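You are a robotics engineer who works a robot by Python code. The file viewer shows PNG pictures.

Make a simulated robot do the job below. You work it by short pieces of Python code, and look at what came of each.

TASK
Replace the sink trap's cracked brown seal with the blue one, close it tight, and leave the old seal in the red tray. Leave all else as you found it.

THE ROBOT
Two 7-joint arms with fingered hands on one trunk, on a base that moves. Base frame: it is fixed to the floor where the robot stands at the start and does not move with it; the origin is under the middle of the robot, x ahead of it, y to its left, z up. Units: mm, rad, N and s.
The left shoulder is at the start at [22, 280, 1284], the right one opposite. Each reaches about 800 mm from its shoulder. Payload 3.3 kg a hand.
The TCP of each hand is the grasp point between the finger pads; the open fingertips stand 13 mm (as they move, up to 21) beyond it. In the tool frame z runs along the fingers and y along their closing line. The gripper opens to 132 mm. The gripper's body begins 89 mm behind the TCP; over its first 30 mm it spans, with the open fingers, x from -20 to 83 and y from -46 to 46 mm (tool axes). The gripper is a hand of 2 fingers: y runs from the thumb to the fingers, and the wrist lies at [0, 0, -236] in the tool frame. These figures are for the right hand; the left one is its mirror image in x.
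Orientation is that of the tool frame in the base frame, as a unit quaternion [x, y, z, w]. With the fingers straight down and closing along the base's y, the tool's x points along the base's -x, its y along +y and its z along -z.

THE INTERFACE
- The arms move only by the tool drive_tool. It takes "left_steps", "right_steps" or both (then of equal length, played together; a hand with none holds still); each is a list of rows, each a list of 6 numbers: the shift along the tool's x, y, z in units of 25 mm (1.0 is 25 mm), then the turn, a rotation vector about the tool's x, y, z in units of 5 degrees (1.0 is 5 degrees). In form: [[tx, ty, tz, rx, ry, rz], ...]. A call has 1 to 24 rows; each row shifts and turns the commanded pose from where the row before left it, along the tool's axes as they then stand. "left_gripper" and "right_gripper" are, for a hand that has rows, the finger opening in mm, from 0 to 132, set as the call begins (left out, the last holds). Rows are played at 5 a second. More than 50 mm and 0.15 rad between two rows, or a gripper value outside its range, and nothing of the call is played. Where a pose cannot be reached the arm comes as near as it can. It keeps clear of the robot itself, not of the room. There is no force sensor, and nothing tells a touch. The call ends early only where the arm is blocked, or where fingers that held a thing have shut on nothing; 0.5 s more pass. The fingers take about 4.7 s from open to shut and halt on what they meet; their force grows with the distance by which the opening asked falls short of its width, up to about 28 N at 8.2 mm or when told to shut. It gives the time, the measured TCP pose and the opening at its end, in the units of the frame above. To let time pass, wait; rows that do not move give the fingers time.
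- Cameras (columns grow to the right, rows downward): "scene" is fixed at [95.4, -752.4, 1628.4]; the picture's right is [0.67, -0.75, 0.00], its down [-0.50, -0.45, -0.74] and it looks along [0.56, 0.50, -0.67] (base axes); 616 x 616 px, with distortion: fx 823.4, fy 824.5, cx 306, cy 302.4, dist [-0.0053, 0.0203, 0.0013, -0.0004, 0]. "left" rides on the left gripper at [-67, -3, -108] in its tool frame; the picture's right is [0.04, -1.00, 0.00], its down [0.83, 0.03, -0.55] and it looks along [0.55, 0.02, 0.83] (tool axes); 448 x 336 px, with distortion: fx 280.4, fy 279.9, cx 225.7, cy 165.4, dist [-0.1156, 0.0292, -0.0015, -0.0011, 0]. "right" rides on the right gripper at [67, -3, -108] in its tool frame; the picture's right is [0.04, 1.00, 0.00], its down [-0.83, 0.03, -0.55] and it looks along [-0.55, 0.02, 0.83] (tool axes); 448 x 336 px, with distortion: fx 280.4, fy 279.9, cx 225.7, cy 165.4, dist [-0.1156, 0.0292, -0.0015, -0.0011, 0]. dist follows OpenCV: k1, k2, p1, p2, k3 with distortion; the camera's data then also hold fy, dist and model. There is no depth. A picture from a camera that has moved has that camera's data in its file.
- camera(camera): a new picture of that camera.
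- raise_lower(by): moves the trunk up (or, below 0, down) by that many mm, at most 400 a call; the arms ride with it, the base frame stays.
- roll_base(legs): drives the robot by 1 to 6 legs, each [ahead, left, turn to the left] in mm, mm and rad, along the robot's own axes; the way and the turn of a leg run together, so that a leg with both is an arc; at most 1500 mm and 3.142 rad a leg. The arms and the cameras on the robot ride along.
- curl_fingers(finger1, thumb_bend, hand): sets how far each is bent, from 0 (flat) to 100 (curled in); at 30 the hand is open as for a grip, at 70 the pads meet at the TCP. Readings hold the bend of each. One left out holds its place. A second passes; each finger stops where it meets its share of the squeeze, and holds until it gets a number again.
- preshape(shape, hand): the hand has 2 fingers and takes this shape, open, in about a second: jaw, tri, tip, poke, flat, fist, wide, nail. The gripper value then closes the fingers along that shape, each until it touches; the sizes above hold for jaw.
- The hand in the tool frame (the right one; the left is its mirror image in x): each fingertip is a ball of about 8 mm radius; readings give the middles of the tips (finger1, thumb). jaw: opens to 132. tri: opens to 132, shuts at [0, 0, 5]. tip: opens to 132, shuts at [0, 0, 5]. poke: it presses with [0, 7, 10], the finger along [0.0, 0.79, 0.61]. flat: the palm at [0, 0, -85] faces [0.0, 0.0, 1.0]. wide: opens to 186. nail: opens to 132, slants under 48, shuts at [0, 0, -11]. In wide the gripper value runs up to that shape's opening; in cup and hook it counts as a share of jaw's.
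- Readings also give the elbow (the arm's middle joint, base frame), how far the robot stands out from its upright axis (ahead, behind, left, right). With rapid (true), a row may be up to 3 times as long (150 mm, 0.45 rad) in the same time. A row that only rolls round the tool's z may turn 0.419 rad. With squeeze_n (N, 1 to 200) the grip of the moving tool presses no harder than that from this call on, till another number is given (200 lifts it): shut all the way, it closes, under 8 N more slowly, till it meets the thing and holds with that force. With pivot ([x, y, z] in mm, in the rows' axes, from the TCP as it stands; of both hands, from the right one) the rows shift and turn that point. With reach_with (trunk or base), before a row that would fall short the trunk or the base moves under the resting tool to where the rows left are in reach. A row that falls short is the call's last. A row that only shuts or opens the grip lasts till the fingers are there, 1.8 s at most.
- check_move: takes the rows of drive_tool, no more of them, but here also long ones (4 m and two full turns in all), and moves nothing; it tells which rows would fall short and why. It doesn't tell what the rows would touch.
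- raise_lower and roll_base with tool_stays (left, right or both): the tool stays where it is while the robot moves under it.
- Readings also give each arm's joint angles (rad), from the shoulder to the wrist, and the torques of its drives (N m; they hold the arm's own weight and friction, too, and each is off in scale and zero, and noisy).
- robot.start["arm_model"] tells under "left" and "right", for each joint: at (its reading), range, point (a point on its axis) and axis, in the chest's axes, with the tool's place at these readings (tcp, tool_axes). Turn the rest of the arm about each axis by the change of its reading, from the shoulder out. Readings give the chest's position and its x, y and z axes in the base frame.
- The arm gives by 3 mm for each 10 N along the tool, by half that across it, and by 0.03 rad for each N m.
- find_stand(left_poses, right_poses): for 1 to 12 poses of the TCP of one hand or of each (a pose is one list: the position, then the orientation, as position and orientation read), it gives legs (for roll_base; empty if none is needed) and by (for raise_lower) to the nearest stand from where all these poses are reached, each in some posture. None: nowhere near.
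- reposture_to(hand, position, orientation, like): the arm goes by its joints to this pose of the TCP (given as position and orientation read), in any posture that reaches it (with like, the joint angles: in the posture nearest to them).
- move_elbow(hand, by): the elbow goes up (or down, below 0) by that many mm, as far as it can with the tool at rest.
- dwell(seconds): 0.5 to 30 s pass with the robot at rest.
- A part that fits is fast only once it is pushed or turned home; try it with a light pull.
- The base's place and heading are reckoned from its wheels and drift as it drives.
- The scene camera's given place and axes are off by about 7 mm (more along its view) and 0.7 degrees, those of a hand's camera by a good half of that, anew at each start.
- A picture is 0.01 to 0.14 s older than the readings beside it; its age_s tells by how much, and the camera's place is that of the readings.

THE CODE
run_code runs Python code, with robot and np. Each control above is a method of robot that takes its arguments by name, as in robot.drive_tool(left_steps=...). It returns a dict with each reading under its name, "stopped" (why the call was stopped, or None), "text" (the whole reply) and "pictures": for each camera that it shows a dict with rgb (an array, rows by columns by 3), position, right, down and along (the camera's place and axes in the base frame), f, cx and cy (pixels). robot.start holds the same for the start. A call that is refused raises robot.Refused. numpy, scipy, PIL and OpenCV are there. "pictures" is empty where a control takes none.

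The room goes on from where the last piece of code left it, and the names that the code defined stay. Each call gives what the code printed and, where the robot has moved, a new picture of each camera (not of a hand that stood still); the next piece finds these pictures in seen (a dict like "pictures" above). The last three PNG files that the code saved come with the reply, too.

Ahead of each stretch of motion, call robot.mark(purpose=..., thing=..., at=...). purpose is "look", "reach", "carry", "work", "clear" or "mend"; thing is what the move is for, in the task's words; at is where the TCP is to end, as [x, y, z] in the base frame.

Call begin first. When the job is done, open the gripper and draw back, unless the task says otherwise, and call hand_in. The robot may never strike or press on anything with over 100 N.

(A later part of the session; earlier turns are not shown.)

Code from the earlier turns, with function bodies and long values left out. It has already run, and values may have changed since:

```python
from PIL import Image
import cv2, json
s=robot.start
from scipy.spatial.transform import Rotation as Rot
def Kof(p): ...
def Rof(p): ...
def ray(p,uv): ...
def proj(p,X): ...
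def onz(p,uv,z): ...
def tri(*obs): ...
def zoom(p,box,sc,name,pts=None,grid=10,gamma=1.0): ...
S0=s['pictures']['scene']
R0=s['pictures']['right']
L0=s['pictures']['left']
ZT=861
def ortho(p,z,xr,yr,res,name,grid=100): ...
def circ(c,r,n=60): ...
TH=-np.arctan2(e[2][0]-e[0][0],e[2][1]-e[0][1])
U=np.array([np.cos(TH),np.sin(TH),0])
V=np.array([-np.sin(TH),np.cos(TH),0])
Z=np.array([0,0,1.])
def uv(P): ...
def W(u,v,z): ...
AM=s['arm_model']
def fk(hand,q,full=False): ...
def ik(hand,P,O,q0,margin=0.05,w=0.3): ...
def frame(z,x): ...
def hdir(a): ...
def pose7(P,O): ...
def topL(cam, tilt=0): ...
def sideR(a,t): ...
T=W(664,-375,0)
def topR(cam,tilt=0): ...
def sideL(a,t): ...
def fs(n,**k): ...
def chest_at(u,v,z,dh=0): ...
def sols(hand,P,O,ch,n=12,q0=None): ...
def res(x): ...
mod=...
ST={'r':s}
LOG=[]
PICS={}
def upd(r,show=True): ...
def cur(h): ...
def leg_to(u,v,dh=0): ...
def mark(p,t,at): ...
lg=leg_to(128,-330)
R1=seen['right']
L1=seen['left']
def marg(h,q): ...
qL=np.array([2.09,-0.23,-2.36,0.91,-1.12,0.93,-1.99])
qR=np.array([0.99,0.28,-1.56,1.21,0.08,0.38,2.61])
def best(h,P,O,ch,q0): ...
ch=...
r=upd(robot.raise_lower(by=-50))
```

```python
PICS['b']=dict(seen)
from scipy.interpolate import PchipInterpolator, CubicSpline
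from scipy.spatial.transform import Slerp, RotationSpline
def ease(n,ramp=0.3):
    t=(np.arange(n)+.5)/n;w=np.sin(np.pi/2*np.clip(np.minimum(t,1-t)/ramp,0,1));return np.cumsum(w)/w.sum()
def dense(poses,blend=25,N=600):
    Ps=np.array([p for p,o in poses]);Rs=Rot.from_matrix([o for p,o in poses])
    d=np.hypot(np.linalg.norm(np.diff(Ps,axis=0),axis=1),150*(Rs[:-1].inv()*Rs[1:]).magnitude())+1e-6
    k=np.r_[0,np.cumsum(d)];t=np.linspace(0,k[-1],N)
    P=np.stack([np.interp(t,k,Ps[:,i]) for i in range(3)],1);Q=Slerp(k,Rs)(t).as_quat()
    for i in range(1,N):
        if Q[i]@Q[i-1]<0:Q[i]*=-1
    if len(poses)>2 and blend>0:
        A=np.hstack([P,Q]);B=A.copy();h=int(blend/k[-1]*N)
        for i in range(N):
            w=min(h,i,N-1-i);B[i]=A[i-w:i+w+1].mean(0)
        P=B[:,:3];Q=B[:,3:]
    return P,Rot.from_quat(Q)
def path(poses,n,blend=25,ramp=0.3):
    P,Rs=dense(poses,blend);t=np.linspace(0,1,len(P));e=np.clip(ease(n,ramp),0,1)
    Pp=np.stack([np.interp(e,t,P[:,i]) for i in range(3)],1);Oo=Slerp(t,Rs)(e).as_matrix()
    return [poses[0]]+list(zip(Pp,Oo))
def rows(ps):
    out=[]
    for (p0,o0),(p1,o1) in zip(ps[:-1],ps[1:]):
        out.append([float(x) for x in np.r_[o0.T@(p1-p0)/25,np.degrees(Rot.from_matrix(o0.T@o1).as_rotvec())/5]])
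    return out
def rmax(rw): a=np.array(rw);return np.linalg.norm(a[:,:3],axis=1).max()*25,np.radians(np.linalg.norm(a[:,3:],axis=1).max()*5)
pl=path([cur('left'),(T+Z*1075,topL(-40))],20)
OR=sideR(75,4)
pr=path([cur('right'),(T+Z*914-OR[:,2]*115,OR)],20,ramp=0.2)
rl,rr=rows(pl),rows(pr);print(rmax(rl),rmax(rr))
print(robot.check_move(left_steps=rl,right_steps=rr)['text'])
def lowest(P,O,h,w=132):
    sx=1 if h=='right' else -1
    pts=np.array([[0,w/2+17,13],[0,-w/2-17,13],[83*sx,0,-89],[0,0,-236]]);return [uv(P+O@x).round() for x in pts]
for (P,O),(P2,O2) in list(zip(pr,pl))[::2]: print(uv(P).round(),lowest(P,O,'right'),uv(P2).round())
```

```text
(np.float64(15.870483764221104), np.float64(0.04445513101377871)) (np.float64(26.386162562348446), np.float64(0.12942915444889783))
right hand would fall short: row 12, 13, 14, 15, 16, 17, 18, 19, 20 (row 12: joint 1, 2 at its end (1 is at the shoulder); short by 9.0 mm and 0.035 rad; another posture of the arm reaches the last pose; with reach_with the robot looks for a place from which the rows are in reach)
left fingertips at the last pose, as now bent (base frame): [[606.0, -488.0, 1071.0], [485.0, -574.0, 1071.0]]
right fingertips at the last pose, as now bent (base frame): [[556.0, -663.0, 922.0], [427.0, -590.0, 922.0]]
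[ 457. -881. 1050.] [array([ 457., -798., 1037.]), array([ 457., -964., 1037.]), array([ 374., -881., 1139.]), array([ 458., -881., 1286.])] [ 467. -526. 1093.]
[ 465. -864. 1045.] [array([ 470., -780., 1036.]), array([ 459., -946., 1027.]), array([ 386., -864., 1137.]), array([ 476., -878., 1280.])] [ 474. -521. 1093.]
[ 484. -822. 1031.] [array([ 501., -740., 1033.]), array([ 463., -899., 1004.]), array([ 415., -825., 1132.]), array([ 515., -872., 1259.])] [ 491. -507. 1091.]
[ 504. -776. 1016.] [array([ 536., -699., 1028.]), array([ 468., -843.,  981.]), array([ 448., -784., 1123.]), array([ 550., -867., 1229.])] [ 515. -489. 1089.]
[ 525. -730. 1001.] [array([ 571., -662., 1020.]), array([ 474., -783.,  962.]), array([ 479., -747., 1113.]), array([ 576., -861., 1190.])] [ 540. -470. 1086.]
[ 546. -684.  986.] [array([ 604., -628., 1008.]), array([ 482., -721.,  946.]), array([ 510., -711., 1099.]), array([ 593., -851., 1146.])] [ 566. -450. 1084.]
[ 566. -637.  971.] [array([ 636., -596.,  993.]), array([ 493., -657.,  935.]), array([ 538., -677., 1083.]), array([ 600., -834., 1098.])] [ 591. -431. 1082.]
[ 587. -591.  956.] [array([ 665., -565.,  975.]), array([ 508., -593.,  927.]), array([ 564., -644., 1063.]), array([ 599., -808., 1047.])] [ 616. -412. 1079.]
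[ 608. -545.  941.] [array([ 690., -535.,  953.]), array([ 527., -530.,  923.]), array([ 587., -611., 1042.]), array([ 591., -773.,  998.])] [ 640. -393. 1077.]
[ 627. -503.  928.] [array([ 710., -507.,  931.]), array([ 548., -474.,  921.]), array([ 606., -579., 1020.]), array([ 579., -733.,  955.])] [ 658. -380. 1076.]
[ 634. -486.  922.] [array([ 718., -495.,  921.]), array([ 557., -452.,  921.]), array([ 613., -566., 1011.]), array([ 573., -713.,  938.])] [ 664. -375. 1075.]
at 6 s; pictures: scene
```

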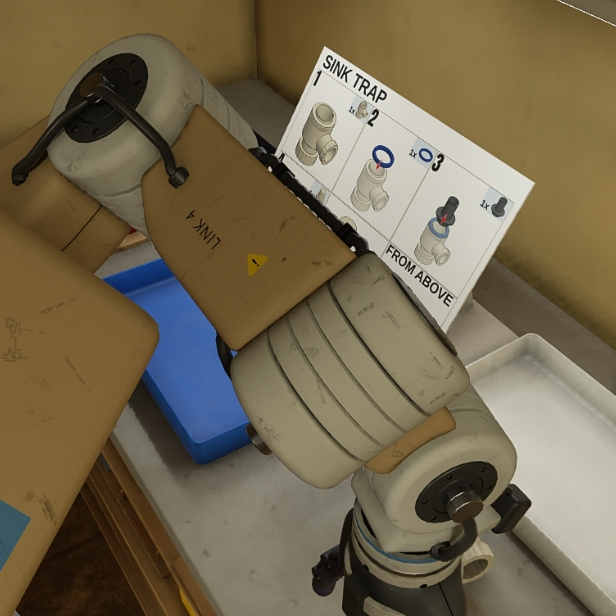

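```python
def chest():
    r=ST['r'];A=np.array(r['chest axes']).T;u_,_,vt=np.linalg.svd(A);return np.array(r['chest position']),u_@vt
def joints(h): return np.array(ST['r'][h+'_joint angles'])
c,R=chest()
for h in('left','right'): print(h,uv(c+R@fk(h,joints(h))[0])-uv(cur(h)[0]))
Pe=T+Z*965-hdir(75)*165;Oe=sideR(75,12)
qe,e=ik('right',R.T@(Pe-c),R.T@Oe,np.array([0.7,0.55,-1.0,1.4,-0.3,0.4,2.2]));print(qe,e,uv(Pe))
q0=joints('right')
for t in np.linspace(0,1,11):
    P,O,pts,_=fk('right',q0+(qe-q0)*t,True);P=c+R@P;O=R@O
    print(uv(P).round(),lowest(P,O,'right'),'el',uv(c+R@pts[3]).round())
```

```text
left [-2.67  3.08  2.47]
right [-2.17  2.8   2.65]
[ 0.73  0.68 -1.02  1.65 -0.48  0.28  2.38] 0.0003571219859538901 [ 621.29 -534.38  965.  ]
[ 455. -878. 1053.] [array([ 455., -795., 1040.]), array([ 455., -961., 1040.]), array([ 372., -878., 1142.]), array([ 455., -878., 1289.])] el [ 282. -980. 1431.]
[ 475. -878. 1046.] [array([ 498., -797., 1049.]), array([ 455., -955., 1017.]), array([ 387., -871., 1130.]), array([ 454., -919., 1277.])] el [  259. -1013.  1397.]
[ 496. -875. 1036.] [array([ 537., -804., 1055.]), array([ 459., -937.,  992.]), array([ 408., -863., 1119.]), array([ 453., -952., 1254.])] el [  241. -1039.  1357.]
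[ 517. -866. 1023.] [array([ 572., -811., 1055.]), array([ 469., -909.,  969.]), array([ 432., -853., 1109.]), array([ 454., -976., 1222.])] el [  232. -1057.  1311.]
[ 539. -850. 1008.] [array([ 603., -813., 1047.]), array([ 483., -871.,  949.]), array([ 459., -840., 1099.]), array([ 460., -986., 1184.])] el [  232. -1065.  1262.]
[ 561. -823.  992.] [array([ 632., -805., 1033.]), array([ 500., -824.,  934.]), array([ 488., -822., 1089.]), array([ 472., -981., 1142.])] el [  240. -1065.  1214.]
[ 583. -785.  977.] [array([ 658., -782., 1014.]), array([ 518., -769.,  926.]), array([ 518., -797., 1079.]), array([ 488., -962., 1102.])] el [  257. -1056.  1169.]
[ 602. -736.  966.] [array([ 681., -743.,  995.]), array([ 534., -707.,  925.]), array([ 546., -763., 1070.]), array([ 508., -927., 1066.])] el [  281. -1038.  1129.]
[ 617. -676.  960.] [array([ 698., -688.,  978.]), array([ 545., -641.,  932.]), array([ 572., -718., 1064.]), array([ 529., -880., 1039.])] el [  311. -1012.  1097.]
[ 624. -607.  960.] [array([ 706., -620.,  967.]), array([ 549., -571.,  945.]), array([ 592., -664., 1062.]), array([ 548., -822., 1022.])] el [ 343. -979. 1075.]
[ 621. -534.  965.] [array([ 705., -544.,  962.]), array([ 544., -501.,  962.]), array([ 603., -602., 1065.]), array([ 562., -757., 1014.])] el [ 376. -940. 1062.]
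at 6 s; pictures: none, as the robot has not moved
```

```python
mark('reach','sink trap body',Pe)
r=upd(robot.reposture_to(hand='right',position=[float(x) for x in Pe],orientation=pose7(Pe,Oe)[3:],like=[float(x) for x in qe]))
```

```text
Traceback (most recent call last):
  File "code16", line 3, in <module>
    r=upd(robot.reposture_to(hand='right',position=[float(x) for x in Pe],orientation=pose7(Pe,Oe)[3:],like=[float(x) for x in qe]))
          ~~~~~~~~~~~~~~~~~~^^^^^^^^^^^^^^^^^^^^^^^^^^^^^^^^^^^^^^^^^^^^^^^^^^^^^^^^^^^^^^^^^^^^^^^^^^^^^^^^^^^^^^^^^^^^^^^^^^^^^^^
Refused: it found no way there; nothing moved
at 6 s; pictures: scene
```

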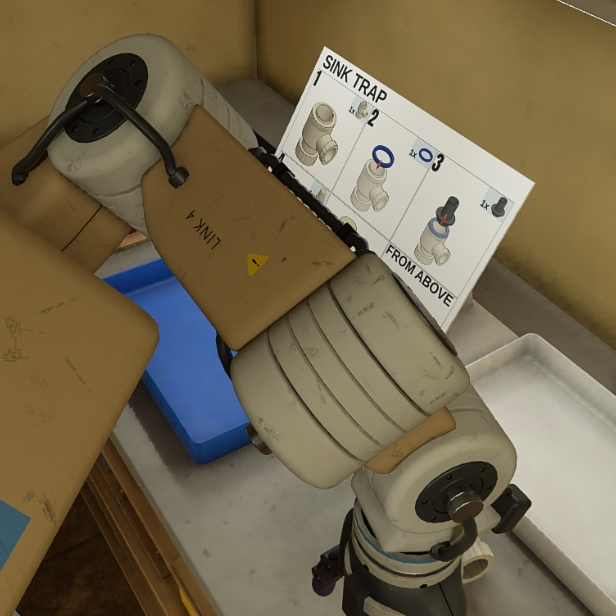

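```python
CMD={}
def drive(L=None,Rr=None,show=True,**k):
    a={}
    if L is not None: a['left_steps']=rows(L);CMD['left']=L[-1]
    if Rr is not None: a['right_steps']=rows(Rr);CMD['right']=Rr[-1]
    r=upd(robot.drive_tool(**a,**k),show)
    if r['stopped']: print('STOPPED',r['stopped'])
    return r
pl=path([cur('left'),(T+Z*1070,topL(-40))],12)
mark('reach','sink trap cup',pl[-1][0])
r=drive(L=pl,left_gripper=90);print(r['text'][-300:],r['pictures'].keys())
```

```text
t 9.1 stopped: None
  left uvz [ 663.5  -373.39 1070.  ] z [-0.002, -0.002, -1.0] x [-0.765, 0.644, 0.001] w 88.7 tips [[-0.1, 52.9, 5.5], [0.0, -52.8, 5.2]] 
     q [2.238, -0.115, -2.431, 1.122, -0.956, 0.969, -2.58] tq [19.12, 3.01, 2.23, -3.37, 0.08, 0.02, -0.04] el [ 447.47 -268.46 1392.4 ]
  right uvz [ 457.36 -881.22 1049.7 ] z [-0.002, -0.0, -1.0] x [-1.0, 0.002, 0.002] w 131.8 tips [[-0.1, 74.4, 6.0], [-0.2, -73.7, 5.3]] 
     q [-0.213, 2.332, 0.3, 2.327, -1.007, 0.503, 1.114] tq [6.98, 6.85, 3.65, -2.36, -0.05, 0.04, -0.05] el [ 281.35 -981.48 1429.8 ]
  base uv [ 187.68 -495.79] dh -0.13 chest [ 192.48 -497.51 1233.6 ]
out the tool's z of: [0.524, -5.934]
trunk travel left (down, up): [-515.0, 246.0]
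robot x, y, heading: [54.6, -527.3, -0.261]
stands out: [553.0, 296.0, 336.0, 562.0]
chest position: [58.8, -530.2, 1233.6]
chest axes: [[0.9661, -0.2573, -0.0199], [0.2574, 0.9663, 0.0015], [0.0188, -0.0066, 0.9998]] dict_keys([])
at 9 s; pictures: scene, left
```

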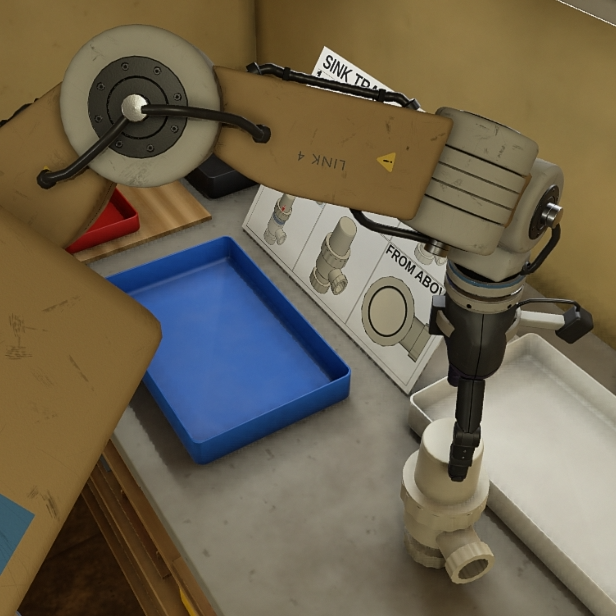

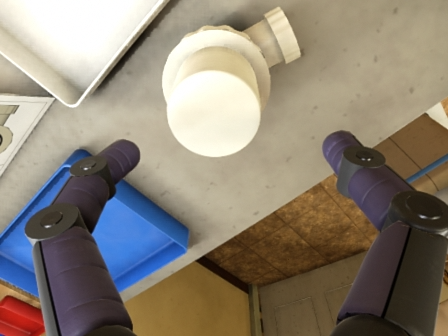

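```python
PICS['c']=dict(seen);STc=ST['r'];print(STc['text'])
mark('reach','sink trap body',Pe)
r=upd(robot.reposture_to(hand='right',position=[float(x) for x in Pe],orientation=pose7(Pe,Oe)[3:],like=[float(x) for x in qe]))
```

```text
clock: 9.1
left_position: [545.9, -530.7, 1070.0]
left_orientation: [0.461, 0.887, -0.001, -0.001]
left_grip_width: 88.7
left_shape: jaw
left_bend: [42.0, 44.0]
left_fingertips: [[-0.1, 52.9, 5.5], [0.0, -52.8, 5.2]]
left_joint angles: [2.238, -0.115, -2.431, 1.122, -0.956, 0.969, -2.58]
left_joint torques: [19.12, 3.01, 2.23, -3.37, 0.08, 0.02, -0.04]
left_elbow: [363.9, -374.0, 1392.4]
right_position: [216.7, -968.9, 1049.7]
right_orientation: [0.13, 0.991, 0.0, -0.001]
right_grip_width: 131.8
right_shape: jaw
right_bend: [30.0, 30.0]
right_fingertips: [[-0.1, 74.4, 6.0], [-0.2, -73.7, 5.3]]
right_joint angles: [-0.213, 2.332, 0.3, 2.327, -1.007, 0.503, 1.114]
right_joint torques: [6.98, 6.85, 3.65, -2.36, -0.05, 0.04, -0.05]
right_elbow: [20.9, -1020.8, 1429.8]
left joints allow a turn about the tool's z of: [0.524, -5.934]
trunk travel left (down, up): [-515.0, 246.0]
robot x, y, heading: [54.6, -527.3, -0.261]
stands out: [553.0, 296.0, 336.0, 562.0]
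chest position: [58.8, -530.2, 1233.6]
chest axes: [[0.9661, -0.2573, -0.0199], [0.2574, 0.9663, 0.0015], [0.0188, -0.0066, 0.9998]]
Traceback (most recent call last):
  File "code18", line 4, in <module>
    r=upd(robot.reposture_to(hand='right',position=[float(x) for x in Pe],orientation=pose7(Pe,Oe)[3:],like=[float(x) for x in qe]))
          ~~~~~~~~~~~~~~~~~~^^^^^^^^^^^^^^^^^^^^^^^^^^^^^^^^^^^^^^^^^^^^^^^^^^^^^^^^^^^^^^^^^^^^^^^^^^^^^^^^^^^^^^^^^^^^^^^^^^^^^^^
Refused: it found no way there; nothing moved
at 9 s; pictures: scene
```

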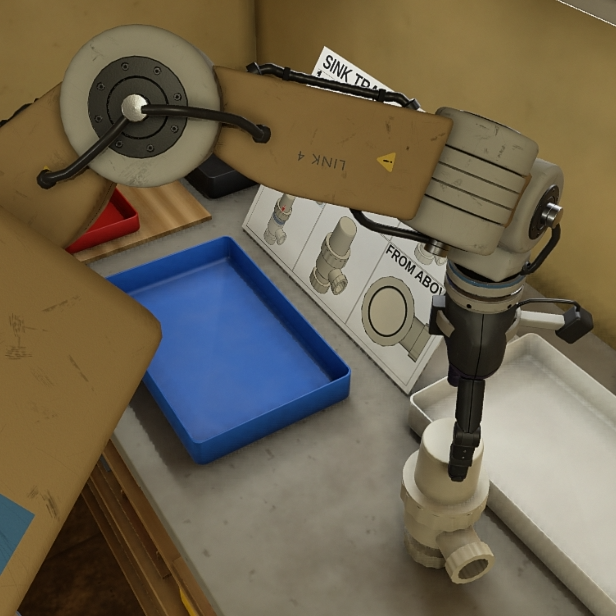

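```python
c,R=chest()
def jpath(h,qe,n,ramp=0.2):
    c,R=chest();q0=joints(h);off=cur(h)[0]-(c+R@fk(h,q0)[0]);out=[cur(h)]
    for t in ease(n,ramp):
        P,O=fk(h,q0+(qe-q0)*t);u_,_,vt=np.linalg.svd(R@O);out.append((c+R@P+off,u_@vt))
    return out
pr=jpath('right',qe,20);print(rmax(rows(pr)));print(robot.check_move(right_steps=rows(pr))['text'])
for via in [(W(600,-820,1000),topR(200,0)),(W(560,-850,950),topR(190,-10)),(W(640,-760,1000),topR(220,-25))]:
    pr=path([cur('right'),via,(Pe,Oe)],24,blend=80,ramp=0.2);print(rmax(rows(pr)));print(robot.check_move(right_steps=rows(pr))['text'])
```

```text
(np.float64(40.11782595647615), np.float64(0.18405297716499694))
every row is in reach
right fingertips at the last pose, as now bent (base frame): [[533.0, -710.0, 961.0], [404.0, -637.0, 961.0]]
(np.float64(29.024923322836717), np.float64(0.16064314495019627))
right hand would fall short: row 10, 11, 12, 13, 14, 15, 16, 17, 18, 19, 20, 21, 22, 23, 24 (row 10: joint 1, 2 at its end (1 is at the shoulder); short by 12.0 mm and 0.087 rad; another posture of the arm reaches the last pose; with reach_with the robot looks for a place from which the rows are in reach)
right fingertips at the last pose, as now bent (base frame): [[531.0, -707.0, 965.0], [402.0, -634.0, 965.0]]
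(np.float64(27.54099669175542), np.float64(0.150525264089819))
right hand would fall short: row 17, 18, 19, 20, 21, 22, 23 (row 17: joint 1, 2 at its end (1 is at the shoulder); short by 22.0 mm and 0.157 rad; another posture of the arm reaches the last pose; with reach_with the robot looks for a place from which the rows are in reach)
right fingertips at the last pose, as now bent (base frame): [[530.0, -707.0, 966.0], [402.0, -633.0, 966.0]]
(np.float64(31.170697190966905), np.float64(0.20743591341885845))
right hand would fall short: row 16, 17, 18, 19, 20, 21, 22, 23, 24 (row 16: joint 1, 2 at its end (1 is at the shoulder); short by 14.0 mm and 0.157 rad; another posture of the arm reaches the last pose; with reach_with the robot looks for a place from which the rows are in reach)
right fingertips at the last pose, as now bent (base frame): [[530.0, -707.0, 966.0], [402.0, -633.0, 966.0]]
at 9 s; pictures: scene
```

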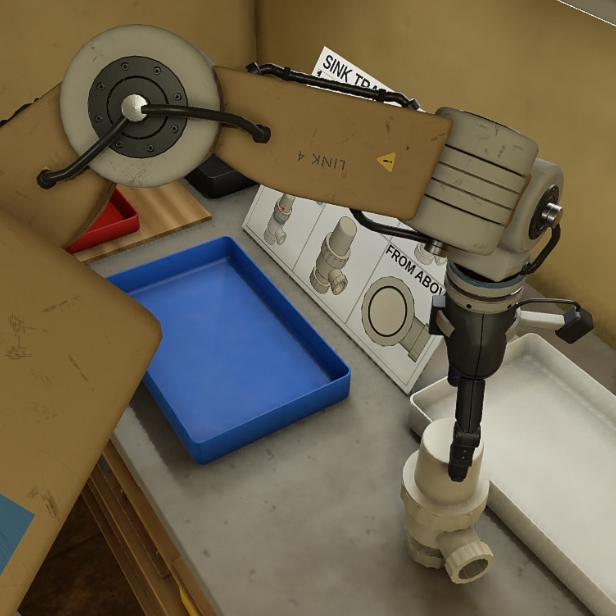

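```python
jp=jpath('right',qe,20);jp[-1]=(Pe,Oe)
tail=[(T+Z*914-OR[:,2]*100,OR),(T+Z*914-OR[:,2]*50,OR),(T+Z*914,OR)]
t1=robot.check_move(right_steps=rows(jp+tail))['text'];print(t1)
pr=path(jp,24,blend=15,ramp=0.15);print(rmax(rows(pr)))
t2=robot.check_move(right_steps=rows(pr))['text'];print(t2)
if t1.startswith('every') and t2.startswith('every') and rmax(rows(pr))[1]<0.15:
    mark('reach','sink trap body',Pe);r=drive(Rr=pr,right_gripper=96)
```

```text
every row is in reach
right fingertips at the last pose, as now bent (base frame): [[612.0, -564.0, 915.0], [484.0, -490.0, 915.0]]
(np.float64(27.022056499102288), np.float64(0.17165007335000626))
right hand would fall short: row 16, 17, 18, 19, 20, 21, 22, 23, 24 (row 16: joint 1 at its end (1 is at the shoulder); short by 25.0 mm and 0.087 rad; another posture of the arm reaches the last pose; with reach_with the robot looks for a place from which the rows are in reach)
right fingertips at the last pose, as now bent (base frame): [[531.0, -707.0, 966.0], [402.0, -633.0, 966.0]]
at 9 s; pictures: scene
```

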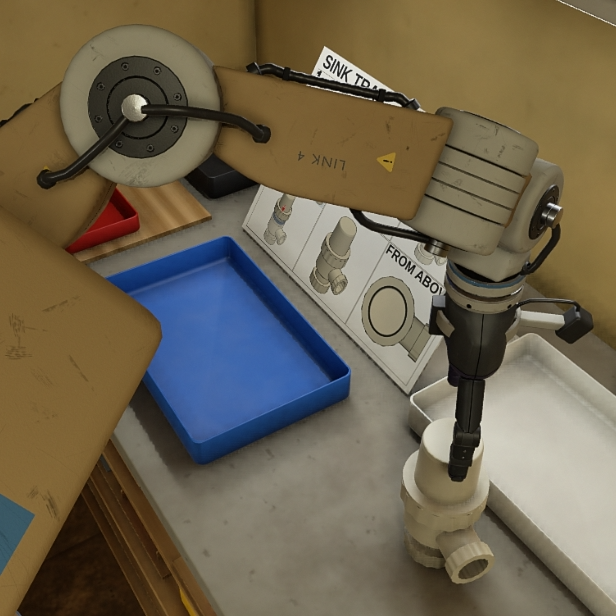

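```python
c,R=chest();q0=joints('right');off=cur('right')[0]-(c+R@fk('right',q0)[0])
for t in(0.9,0.8,0.7,0.6):
    q=q0+(qe-q0)*t;P,O=fk('right',q);P=c+R@P+off;O=Rot.from_matrix(R@O).as_matrix()
    try:
        mark('reach','sink trap body',P)
        r=upd(robot.reposture_to(hand='right',position=[float(x) for x in P],orientation=pose7(P,O)[3:],like=[float(x) for x in q]));print('ok',t);break
    except robot.Refused as ex: print(t,ex)
```

```text
0.9 it found no way there; nothing moved
t 12.4 stopped: None
  left uvz [ 663.72 -373.43 1070.  ] z [-0.005, -0.003, -1.0] x [-0.767, 0.642, 0.002] w 88.7 tips [[-0.1, 52.9, 5.5], [0.0, -52.8, 5.2]] 
     q [2.238, -0.115, -2.429, 1.124, -0.958, 0.967, -2.58] tq [18.97, 2.95, 2.18, -3.22, 0.11, -0.01, -0.06] el [ 447.47 -268.46 1392.4 ]
  right uvz [ 619.85 -677.89  956.9 ] z [0.37, 0.866, -0.336] x [-0.145, 0.411, 0.9] w 131.9 tips [[-0.1, 74.4, 6.0], [-0.2, -73.7, 5.3]] 
     q [0.525, 1.007, -0.733, 1.791, -0.599, 0.319, 2.117] tq [10.0, 6.92, 5.77, 2.65, 1.05, 0.53, -0.02] el [  310.2  -1013.88  1096.1 ]
  base uv [ 187.68 -495.79] dh -0.13 chest [ 192.85 -497.73 1233.7 ]
ok 0.8
at 12 s; pictures: scene, right
```

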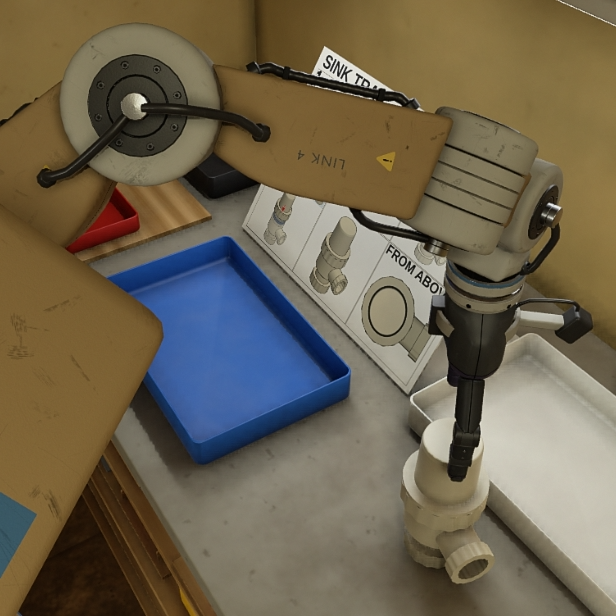

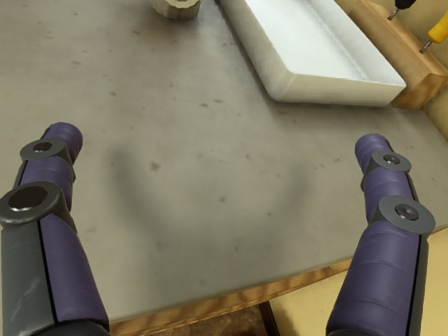

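```python
PICS['d']=dict(seen)
pr=path([cur('right'),(T+Z*914-OR[:,2]*105,OR)],10);print(rmax(rows(pr)))
t2=robot.check_move(right_steps=rows(pr+[(T+Z*914,OR)]))['text'];print(t2)
if t2.startswith('every'):
    mark('reach','sink trap body',pr[-1][0]);r=drive(Rr=pr,right_gripper=96)
```

```text
(np.float64(26.13686941698536), np.float64(0.051724064019159716))
every row is in reach
right fingertips at the last pose, as now bent (base frame): [[613.0, -565.0, 912.0], [485.0, -491.0, 912.0]]
t 14.9 stopped: None
  left uvz [ 663.84 -373.09 1070.  ] z [-0.005, -0.003, -1.0] x [-0.767, 0.642, 0.002] w 88.7 tips [[-0.1, 52.9, 5.5], [0.0, -52.8, 5.2]] 
     q [2.239, -0.117, -2.429, 1.124, -0.958, 0.967, -2.578] tq [18.65, 2.94, 2.13, -3.51, 0.15, 0.02, -0.07] el [ 450.01 -268.3  1391.6 ]
  right uvz [ 636.61 -475.05  921.  ] z [0.261, 0.963, -0.072] x [0.019, 0.069, 0.997] w 94.9 tips [[0.4, 55.7, 5.2], [-0.2, -56.7, 5.5]] 
     q [0.597, 0.372, -0.874, 1.302, -0.559, 0.396, 2.061] tq [11.53, 0.3, 4.35, 4.31, 0.83, 0.6, 0.0] el [ 376.15 -860.51 1009.  ]
  base uv [ 187.68 -495.79] dh -0.13 chest [ 192.96 -496.97 1233.2 ]
at 15 s; pictures: scene, right
```

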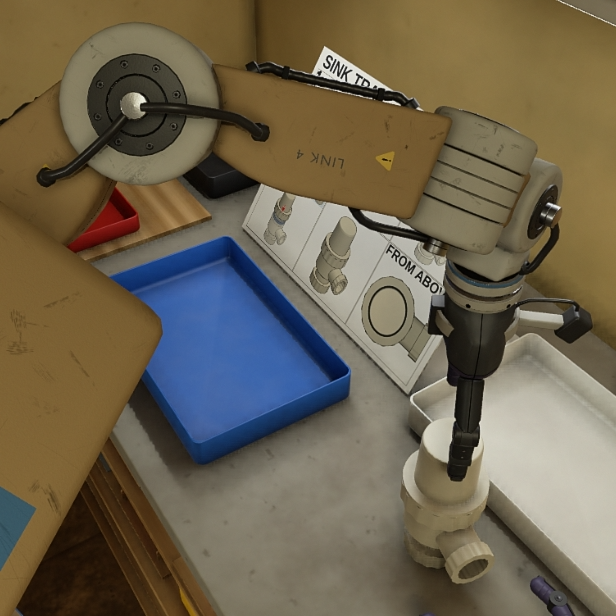

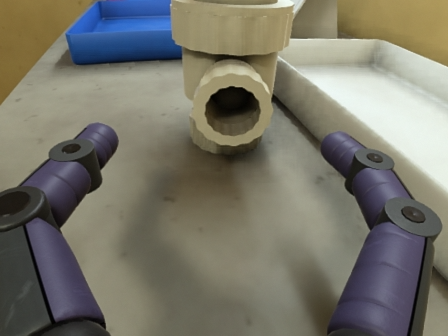

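```python
def snap(cam,n=1):
    ims=[]
    for i in range(n):
        r=robot.camera(camera=cam);p=dict(r['pictures'][cam]);ims.append(p['rgb'].astype(float))
    p['rgb']=np.mean(ims,0).round().astype(np.uint8)
    if cam!='scene':
        rr=r if cam+'_position' in r else ST['r']
        p['P']=np.array(rr[cam+'_position'],float);p['O']=Rot.from_quat(rr[cam+'_orientation']).as_matrix();p['tips']=np.array(rr[cam+'_fingertips'])
    p['cam']=cam
    return p
def snaps(n=2): return {c_:snap(c_,n) for c_ in('scene','left','right')}
PICS['e']=E=snaps()
def sphere(p,C,r,n=40):
    o=np.array(p['position']);d=C-o;D=np.linalg.norm(d);F=frame(d,[0.3,0.5,0.81]);t=np.linspace(0,2*np.pi,n,endpoint=False)
    return proj(p,C+r*D/np.sqrt(D*D-r*r)*(np.outer(np.cos(t),F[:,0])+np.outer(np.sin(t),F[:,1])))
for h in('left','right'):
    p=E[h];pts=np.vstack([sphere(p,p['P']+p['O']@t,8) for t in p['tips']]+[proj(p,mod)])
    print(h,p['O'].T@(p['position']-p['P']),(Rof(p)@p['O']).round(4).tolist())
    zoom(p,(60,0,400,210),4,h+'.png',pts)
p=E['scene'];pts=np.vstack([sphere(p,E[h]['P']+E[h]['O']@t,8) for h in('left','right') for t in E[h]['tips']])
zoom(p,(400,400,616,616),5,'sc.png',pts)
```

```text
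left [ -65.84   -4.   -108.39] [[0.0413, -0.9992, 0.0016], [0.8331, 0.0335, -0.552], [0.5514, 0.0242, 0.8339]]
right [  67.49   -2.55 -110.23] [[0.0415, 0.9991, 0.0052], [-0.8326, 0.0374, -0.5526], [-0.5523, 0.0186, 0.8334]]
at 15 s; pictures: left.png, right.png, sc.png
```

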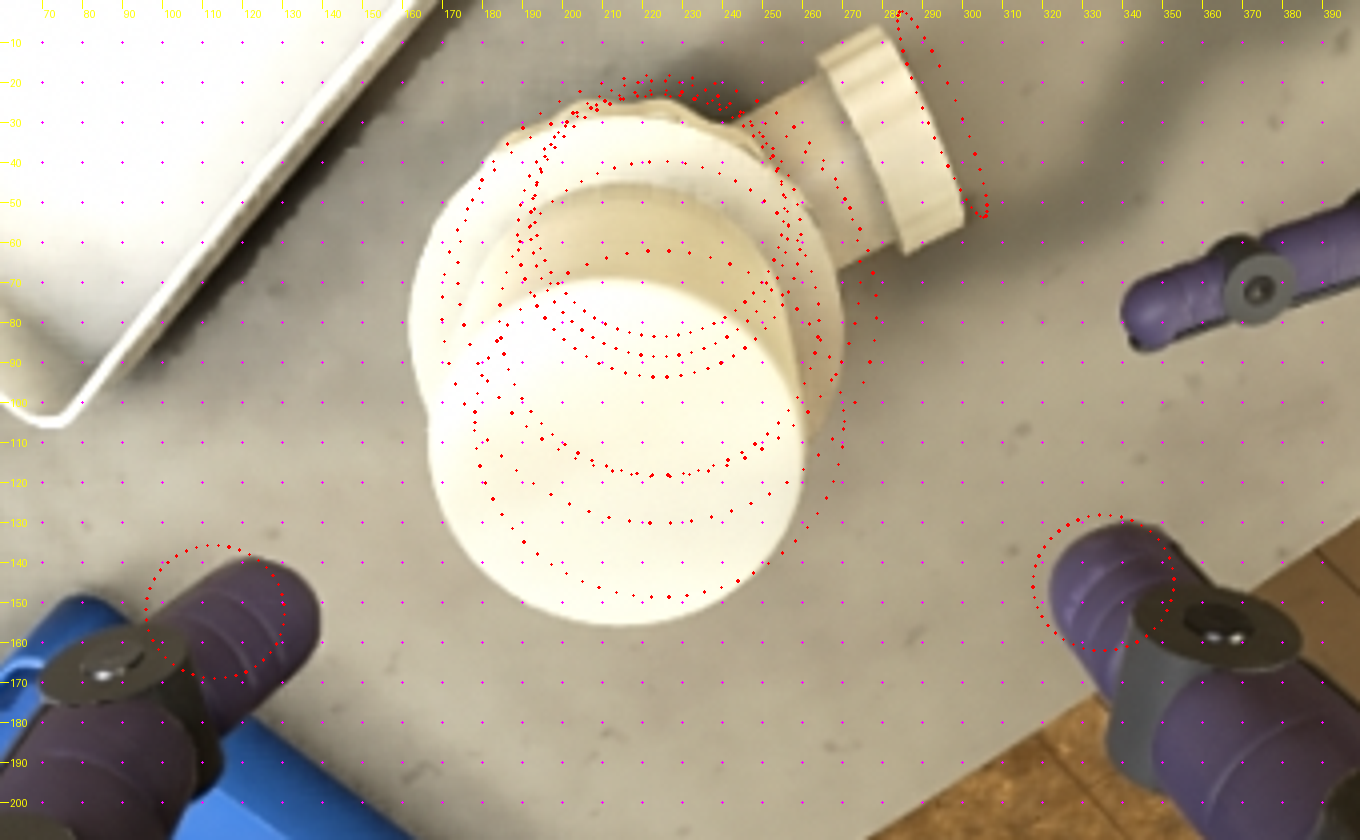

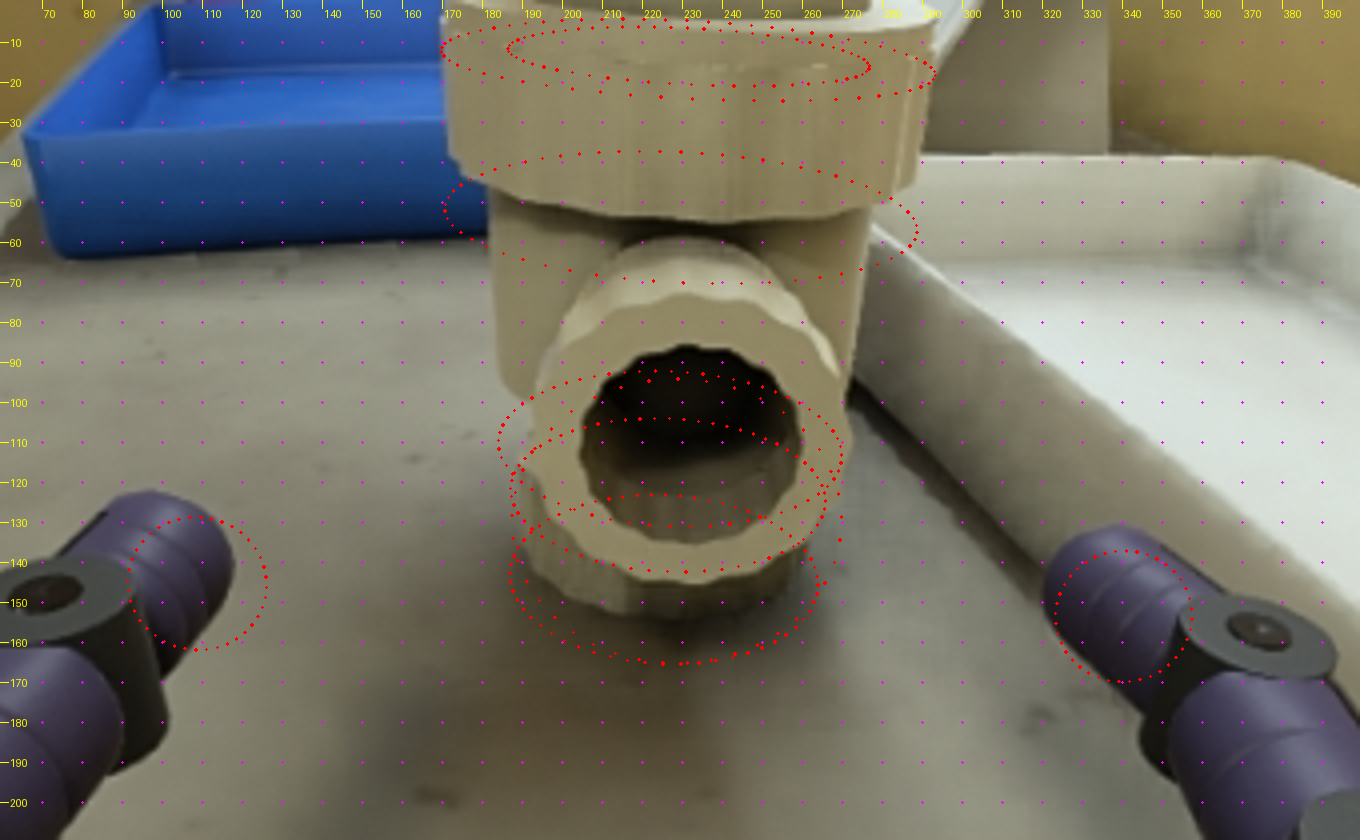

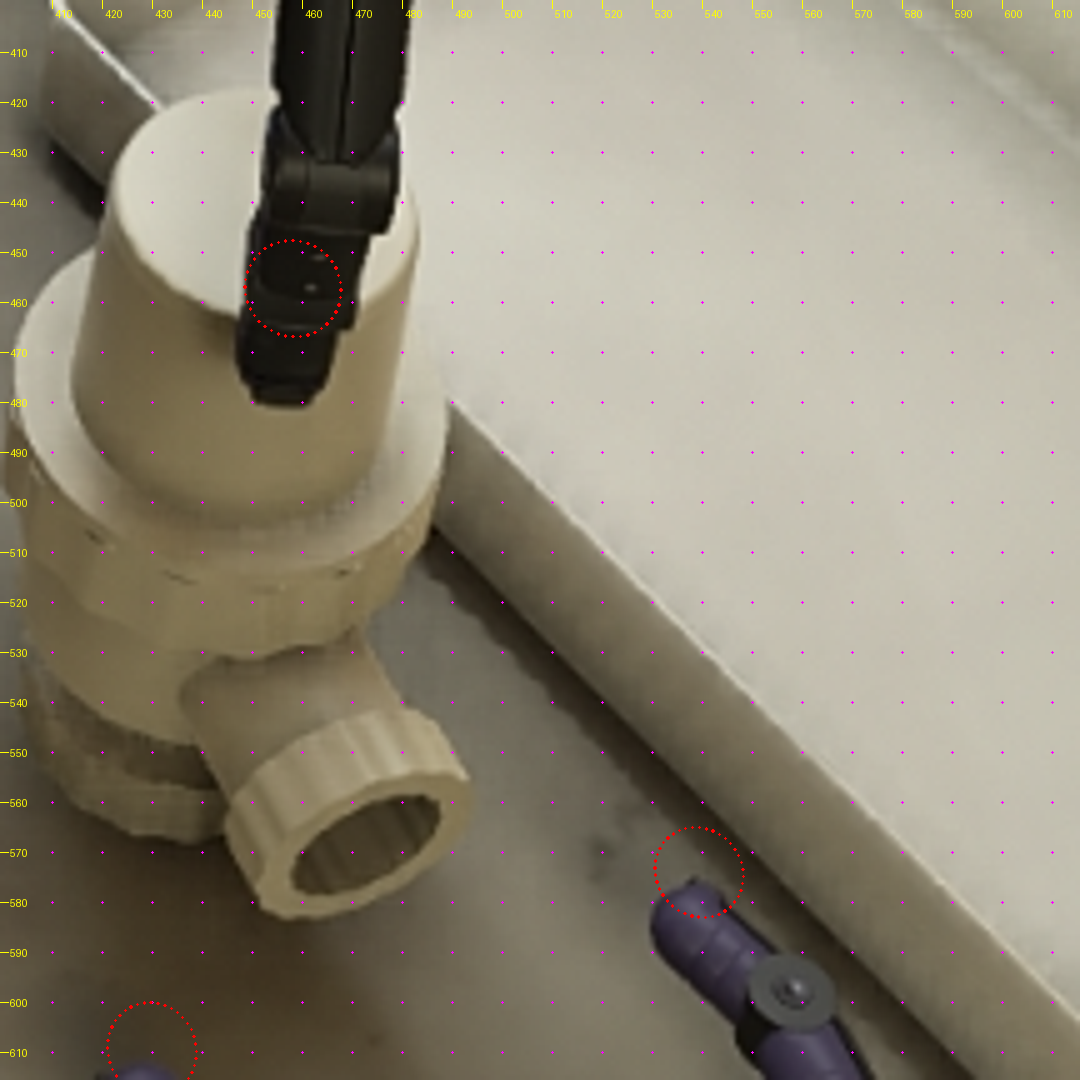

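```python
from scipy.ndimage import map_coordinates, gaussian_filter
def orth(A): u_,_,vt=np.linalg.svd(A);return u_@vt
MNT={'right':(np.array([67.,-3,-108]),orth(np.array([[0.0415,0.9991,0.001],[-0.8326,0.0345,-0.5526],[-0.5523,0.0225,0.8334]]).T)),
     'left':(np.array([-67.,-3,-108]),orth(np.array([[0.0415,-0.9991,0.000],[0.8326,0.0345,-0.5526],[0.5523,0.0225,0.8334]]).T))}
VW={}
def addview(name,p,cam,rd,stand):
    p=dict(p);p['cam']=cam;p['stand']=stand;p['name']=name
    if cam!='scene':
        P=np.array(rd[cam+'_position'],float);O=Rot.from_quat(rd[cam+'_orientation']).as_matrix();p['tips']=np.array(rd[cam+'_fingertips'])
        O2=orth(Rof(p).T)@MNT[cam][1].T;P2=p['position']-O2@MNT[cam][0]
        p['P']=(P+P2)/2;p['O']=orth(O+O2);p['Pr']=P;p['Or']=O
        print(name,'cam-vs-reading',O.T@(P2-P),np.degrees(Rot.from_matrix(O.T@O2).as_rotvec()))
    VW[name]=p;return p
print([l['clock'] for l in LOG])
lg={l['clock']:l for l in LOG}
addview('S0',S0,'scene',s,-1);addview('R0',R0,'right',s,0);addview('L0',L0,'left',s,0)
addview('Ra',PICS['a']['right'],'right',lg[2.4],1);addview('La',PICS['a']['left'],'left',lg[2.4],1)
addview('Rb',PICS['b']['right'],'right',lg[5.7],2);addview('Lb',PICS['b']['left'],'left',lg[5.7],2)
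addview('Lc',PICS['c']['left'],'left',lg[9.1],2);addview('Rd',PICS['d']['right'],'right',lg[12.4],2)
addview('Re',E['right'],'right',lg[14.9],2);addview('Le',E['left'],'left',lg[14.9],2);addview('Se',E['scene'],'scene',None,-1)
def fproj(p,X):
    c=(np.atleast_2d(X)-p['position'])@Rof(p).T;n=c[:,:2]/c[:,2:];r2=(n**2).sum(1);k1,k2,p1,p2,_=p['dist'];f=1+k1*r2+k2*r2**2
    return np.stack([(n[:,0]*f+2*p1*n[:,0]*n[:,1]+p2*(r2+2*n[:,0]**2))*p['f']+p['cx'],(n[:,1]*f+p1*(r2+2*n[:,1]**2)+2*p2*n[:,0]*n[:,1])*p['fy']+p['cy']],1)
def edge_snap(p,pts,nrm,rad=4,thr=4):
    im=p['rgb'].astype(float);ts=np.arange(-rad,rad+.01,0.25);out=[]
    for q,n in zip(pts,nrm):
        tg=np.array([-n[1],n[0]]);prof=0
        for k in(-.7,0,.7):
            xy=q+np.outer(ts,n)+k*tg;prof=prof+np.stack([map_coordinates(im[...,c_],[xy[:,1],xy[:,0]],order=1,mode='nearest') for c_ in range(3)],1)/3
        g=np.linalg.norm(gaussian_filter(prof,(2.2,0),order=(1,0),mode='nearest'),axis=1)*4;i=g.argmax()
        if 2<i<len(ts)-3 and g[i]>thr:
            dd=0.5*(g[i-1]-g[i+1])/(g[i-1]-2*g[i]+g[i+1]);out.append(q+n*(ts[i]+dd*.25))
    return np.array(out)
def tip_edges(p,c0,r0,a0,a1,rad=4):
    a=np.radians(np.linspace(a0,a1,14));n=np.stack([np.cos(a),-np.sin(a)],1);return edge_snap(p,np.array(c0)+r0*n,n,rad)
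TIP=[] # (view, view giving the hand pose, tip index, edge points)
for v,hv,i,c0,r0,a0,a1 in[('Le','Le',0,(123.5,154.5),16,-30,110),('Le','Le',1,(339,146.3),17,75,200),('Re','Re',1,(100.5,139),17,-30,110),('Re','Re',0,(337.5,147.5),17,75,210),
    ('Rd','Rd',1,(64,139),17.5,-25,100),('Rd','Rd',0,(372,149),17,75,200),('Lb','Lb',0,(84,157),16.5,-25,100),('Lb','Lb',1,(380,146),17,80,195),
    ('Le','Re',1,(348.5,78.5),9,100,200),('Se','Re',0,(538.5,585),9,100,230)]:
    TIP.append((v,hv,i,tip_edges(VW[v],c0,r0,a0,a1,3)))
def sheet(items,name,half=30,sc=5,cols=5):
    ims=[]
    for p,c0,pts in items:
        b=(int(c0[0])-half,int(c0[1])-half,int(c0[0])+half,int(c0[1])+half);zoom(p,b,sc,'/tmp/_z.png',pts);ims.append(Image.open('/tmp/_z.png').copy())
    w=ims[0].width;S=Image.new('RGB',(w*min(cols,len(ims)),w*((len(ims)-1)//cols+1)))
    for i,m in enumerate(ims):S.paste(m,(w*(i%cols),w*(i//cols)))
    S.save(name)
sheet([(VW[v],e.mean(0),e) for v,hv,i,e in TIP],'tips.png')
def ouv(p,z=ZT,ur=(430,770),vr=(-740,-140),res=1.):
    us=np.arange(ur[1],ur[0],-res);vs=np.arange(vr[1],vr[0],-res);A,B=np.meshgrid(us,vs,indexing='ij')
    X=A[...,None]*U+B[...,None]*V+z*Z;q=fproj(p,X.reshape(-1,3));q[((X.reshape(-1,3)-p['position'])@p['along'])<20]=-9;q=q.reshape(*A.shape,2).astype('f4')
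    return cv2.remap(p['rgb'],q[...,0],q[...,1],cv2.INTER_CUBIC),q
nm=['S0','R0','Ra','Rb','Lb','Lc','Rd','Re']
os_=[ouv(VW[n])[0] for n in nm]
Image.fromarray(np.vstack([np.hstack(os_[i:i+2]) for i in(0,2,4,6)])).save('orth.png')
```

```text
[2.4, 4.5, 5.7, 9.1, 12.4, 14.9]
R0 cam-vs-reading [-0.92  0.23 -0.52] [ 0.06 -0.24 -0.03]
L0 cam-vs-reading [ 0.25  0.11 -2.3 ] [0.05 0.08 0.09]
Ra cam-vs-reading [-0.33  1.18 -0.02] [-0.02  0.04 -0.05]
La cam-vs-reading [ 1.63 -0.15 -0.66] [0.18 0.01 0.06]
Rb cam-vs-reading [-0.69 -0.07 -0.37] [-0.19 -0.08 -0.08]
Lb cam-vs-reading [ 0.36 -0.38 -0.3 ] [-0.05 -0.05 -0.04]
Lc cam-vs-reading [ 1.06 -0.74 -0.34] [ 0.03 -0.01 -0.13]
Rd cam-vs-reading [-1.03  0.99  0.55] [-0.16 -0.03 -0.09]
Re cam-vs-reading [ 0.48 -0.03 -2.22] [ 0.26 -0.   -0.01]
Le cam-vs-reading [ 1.06 -0.81 -0.34] [-0.1  -0.05  0.  ]
at 15 s; pictures: _z.png, tips.png, orth.png
```

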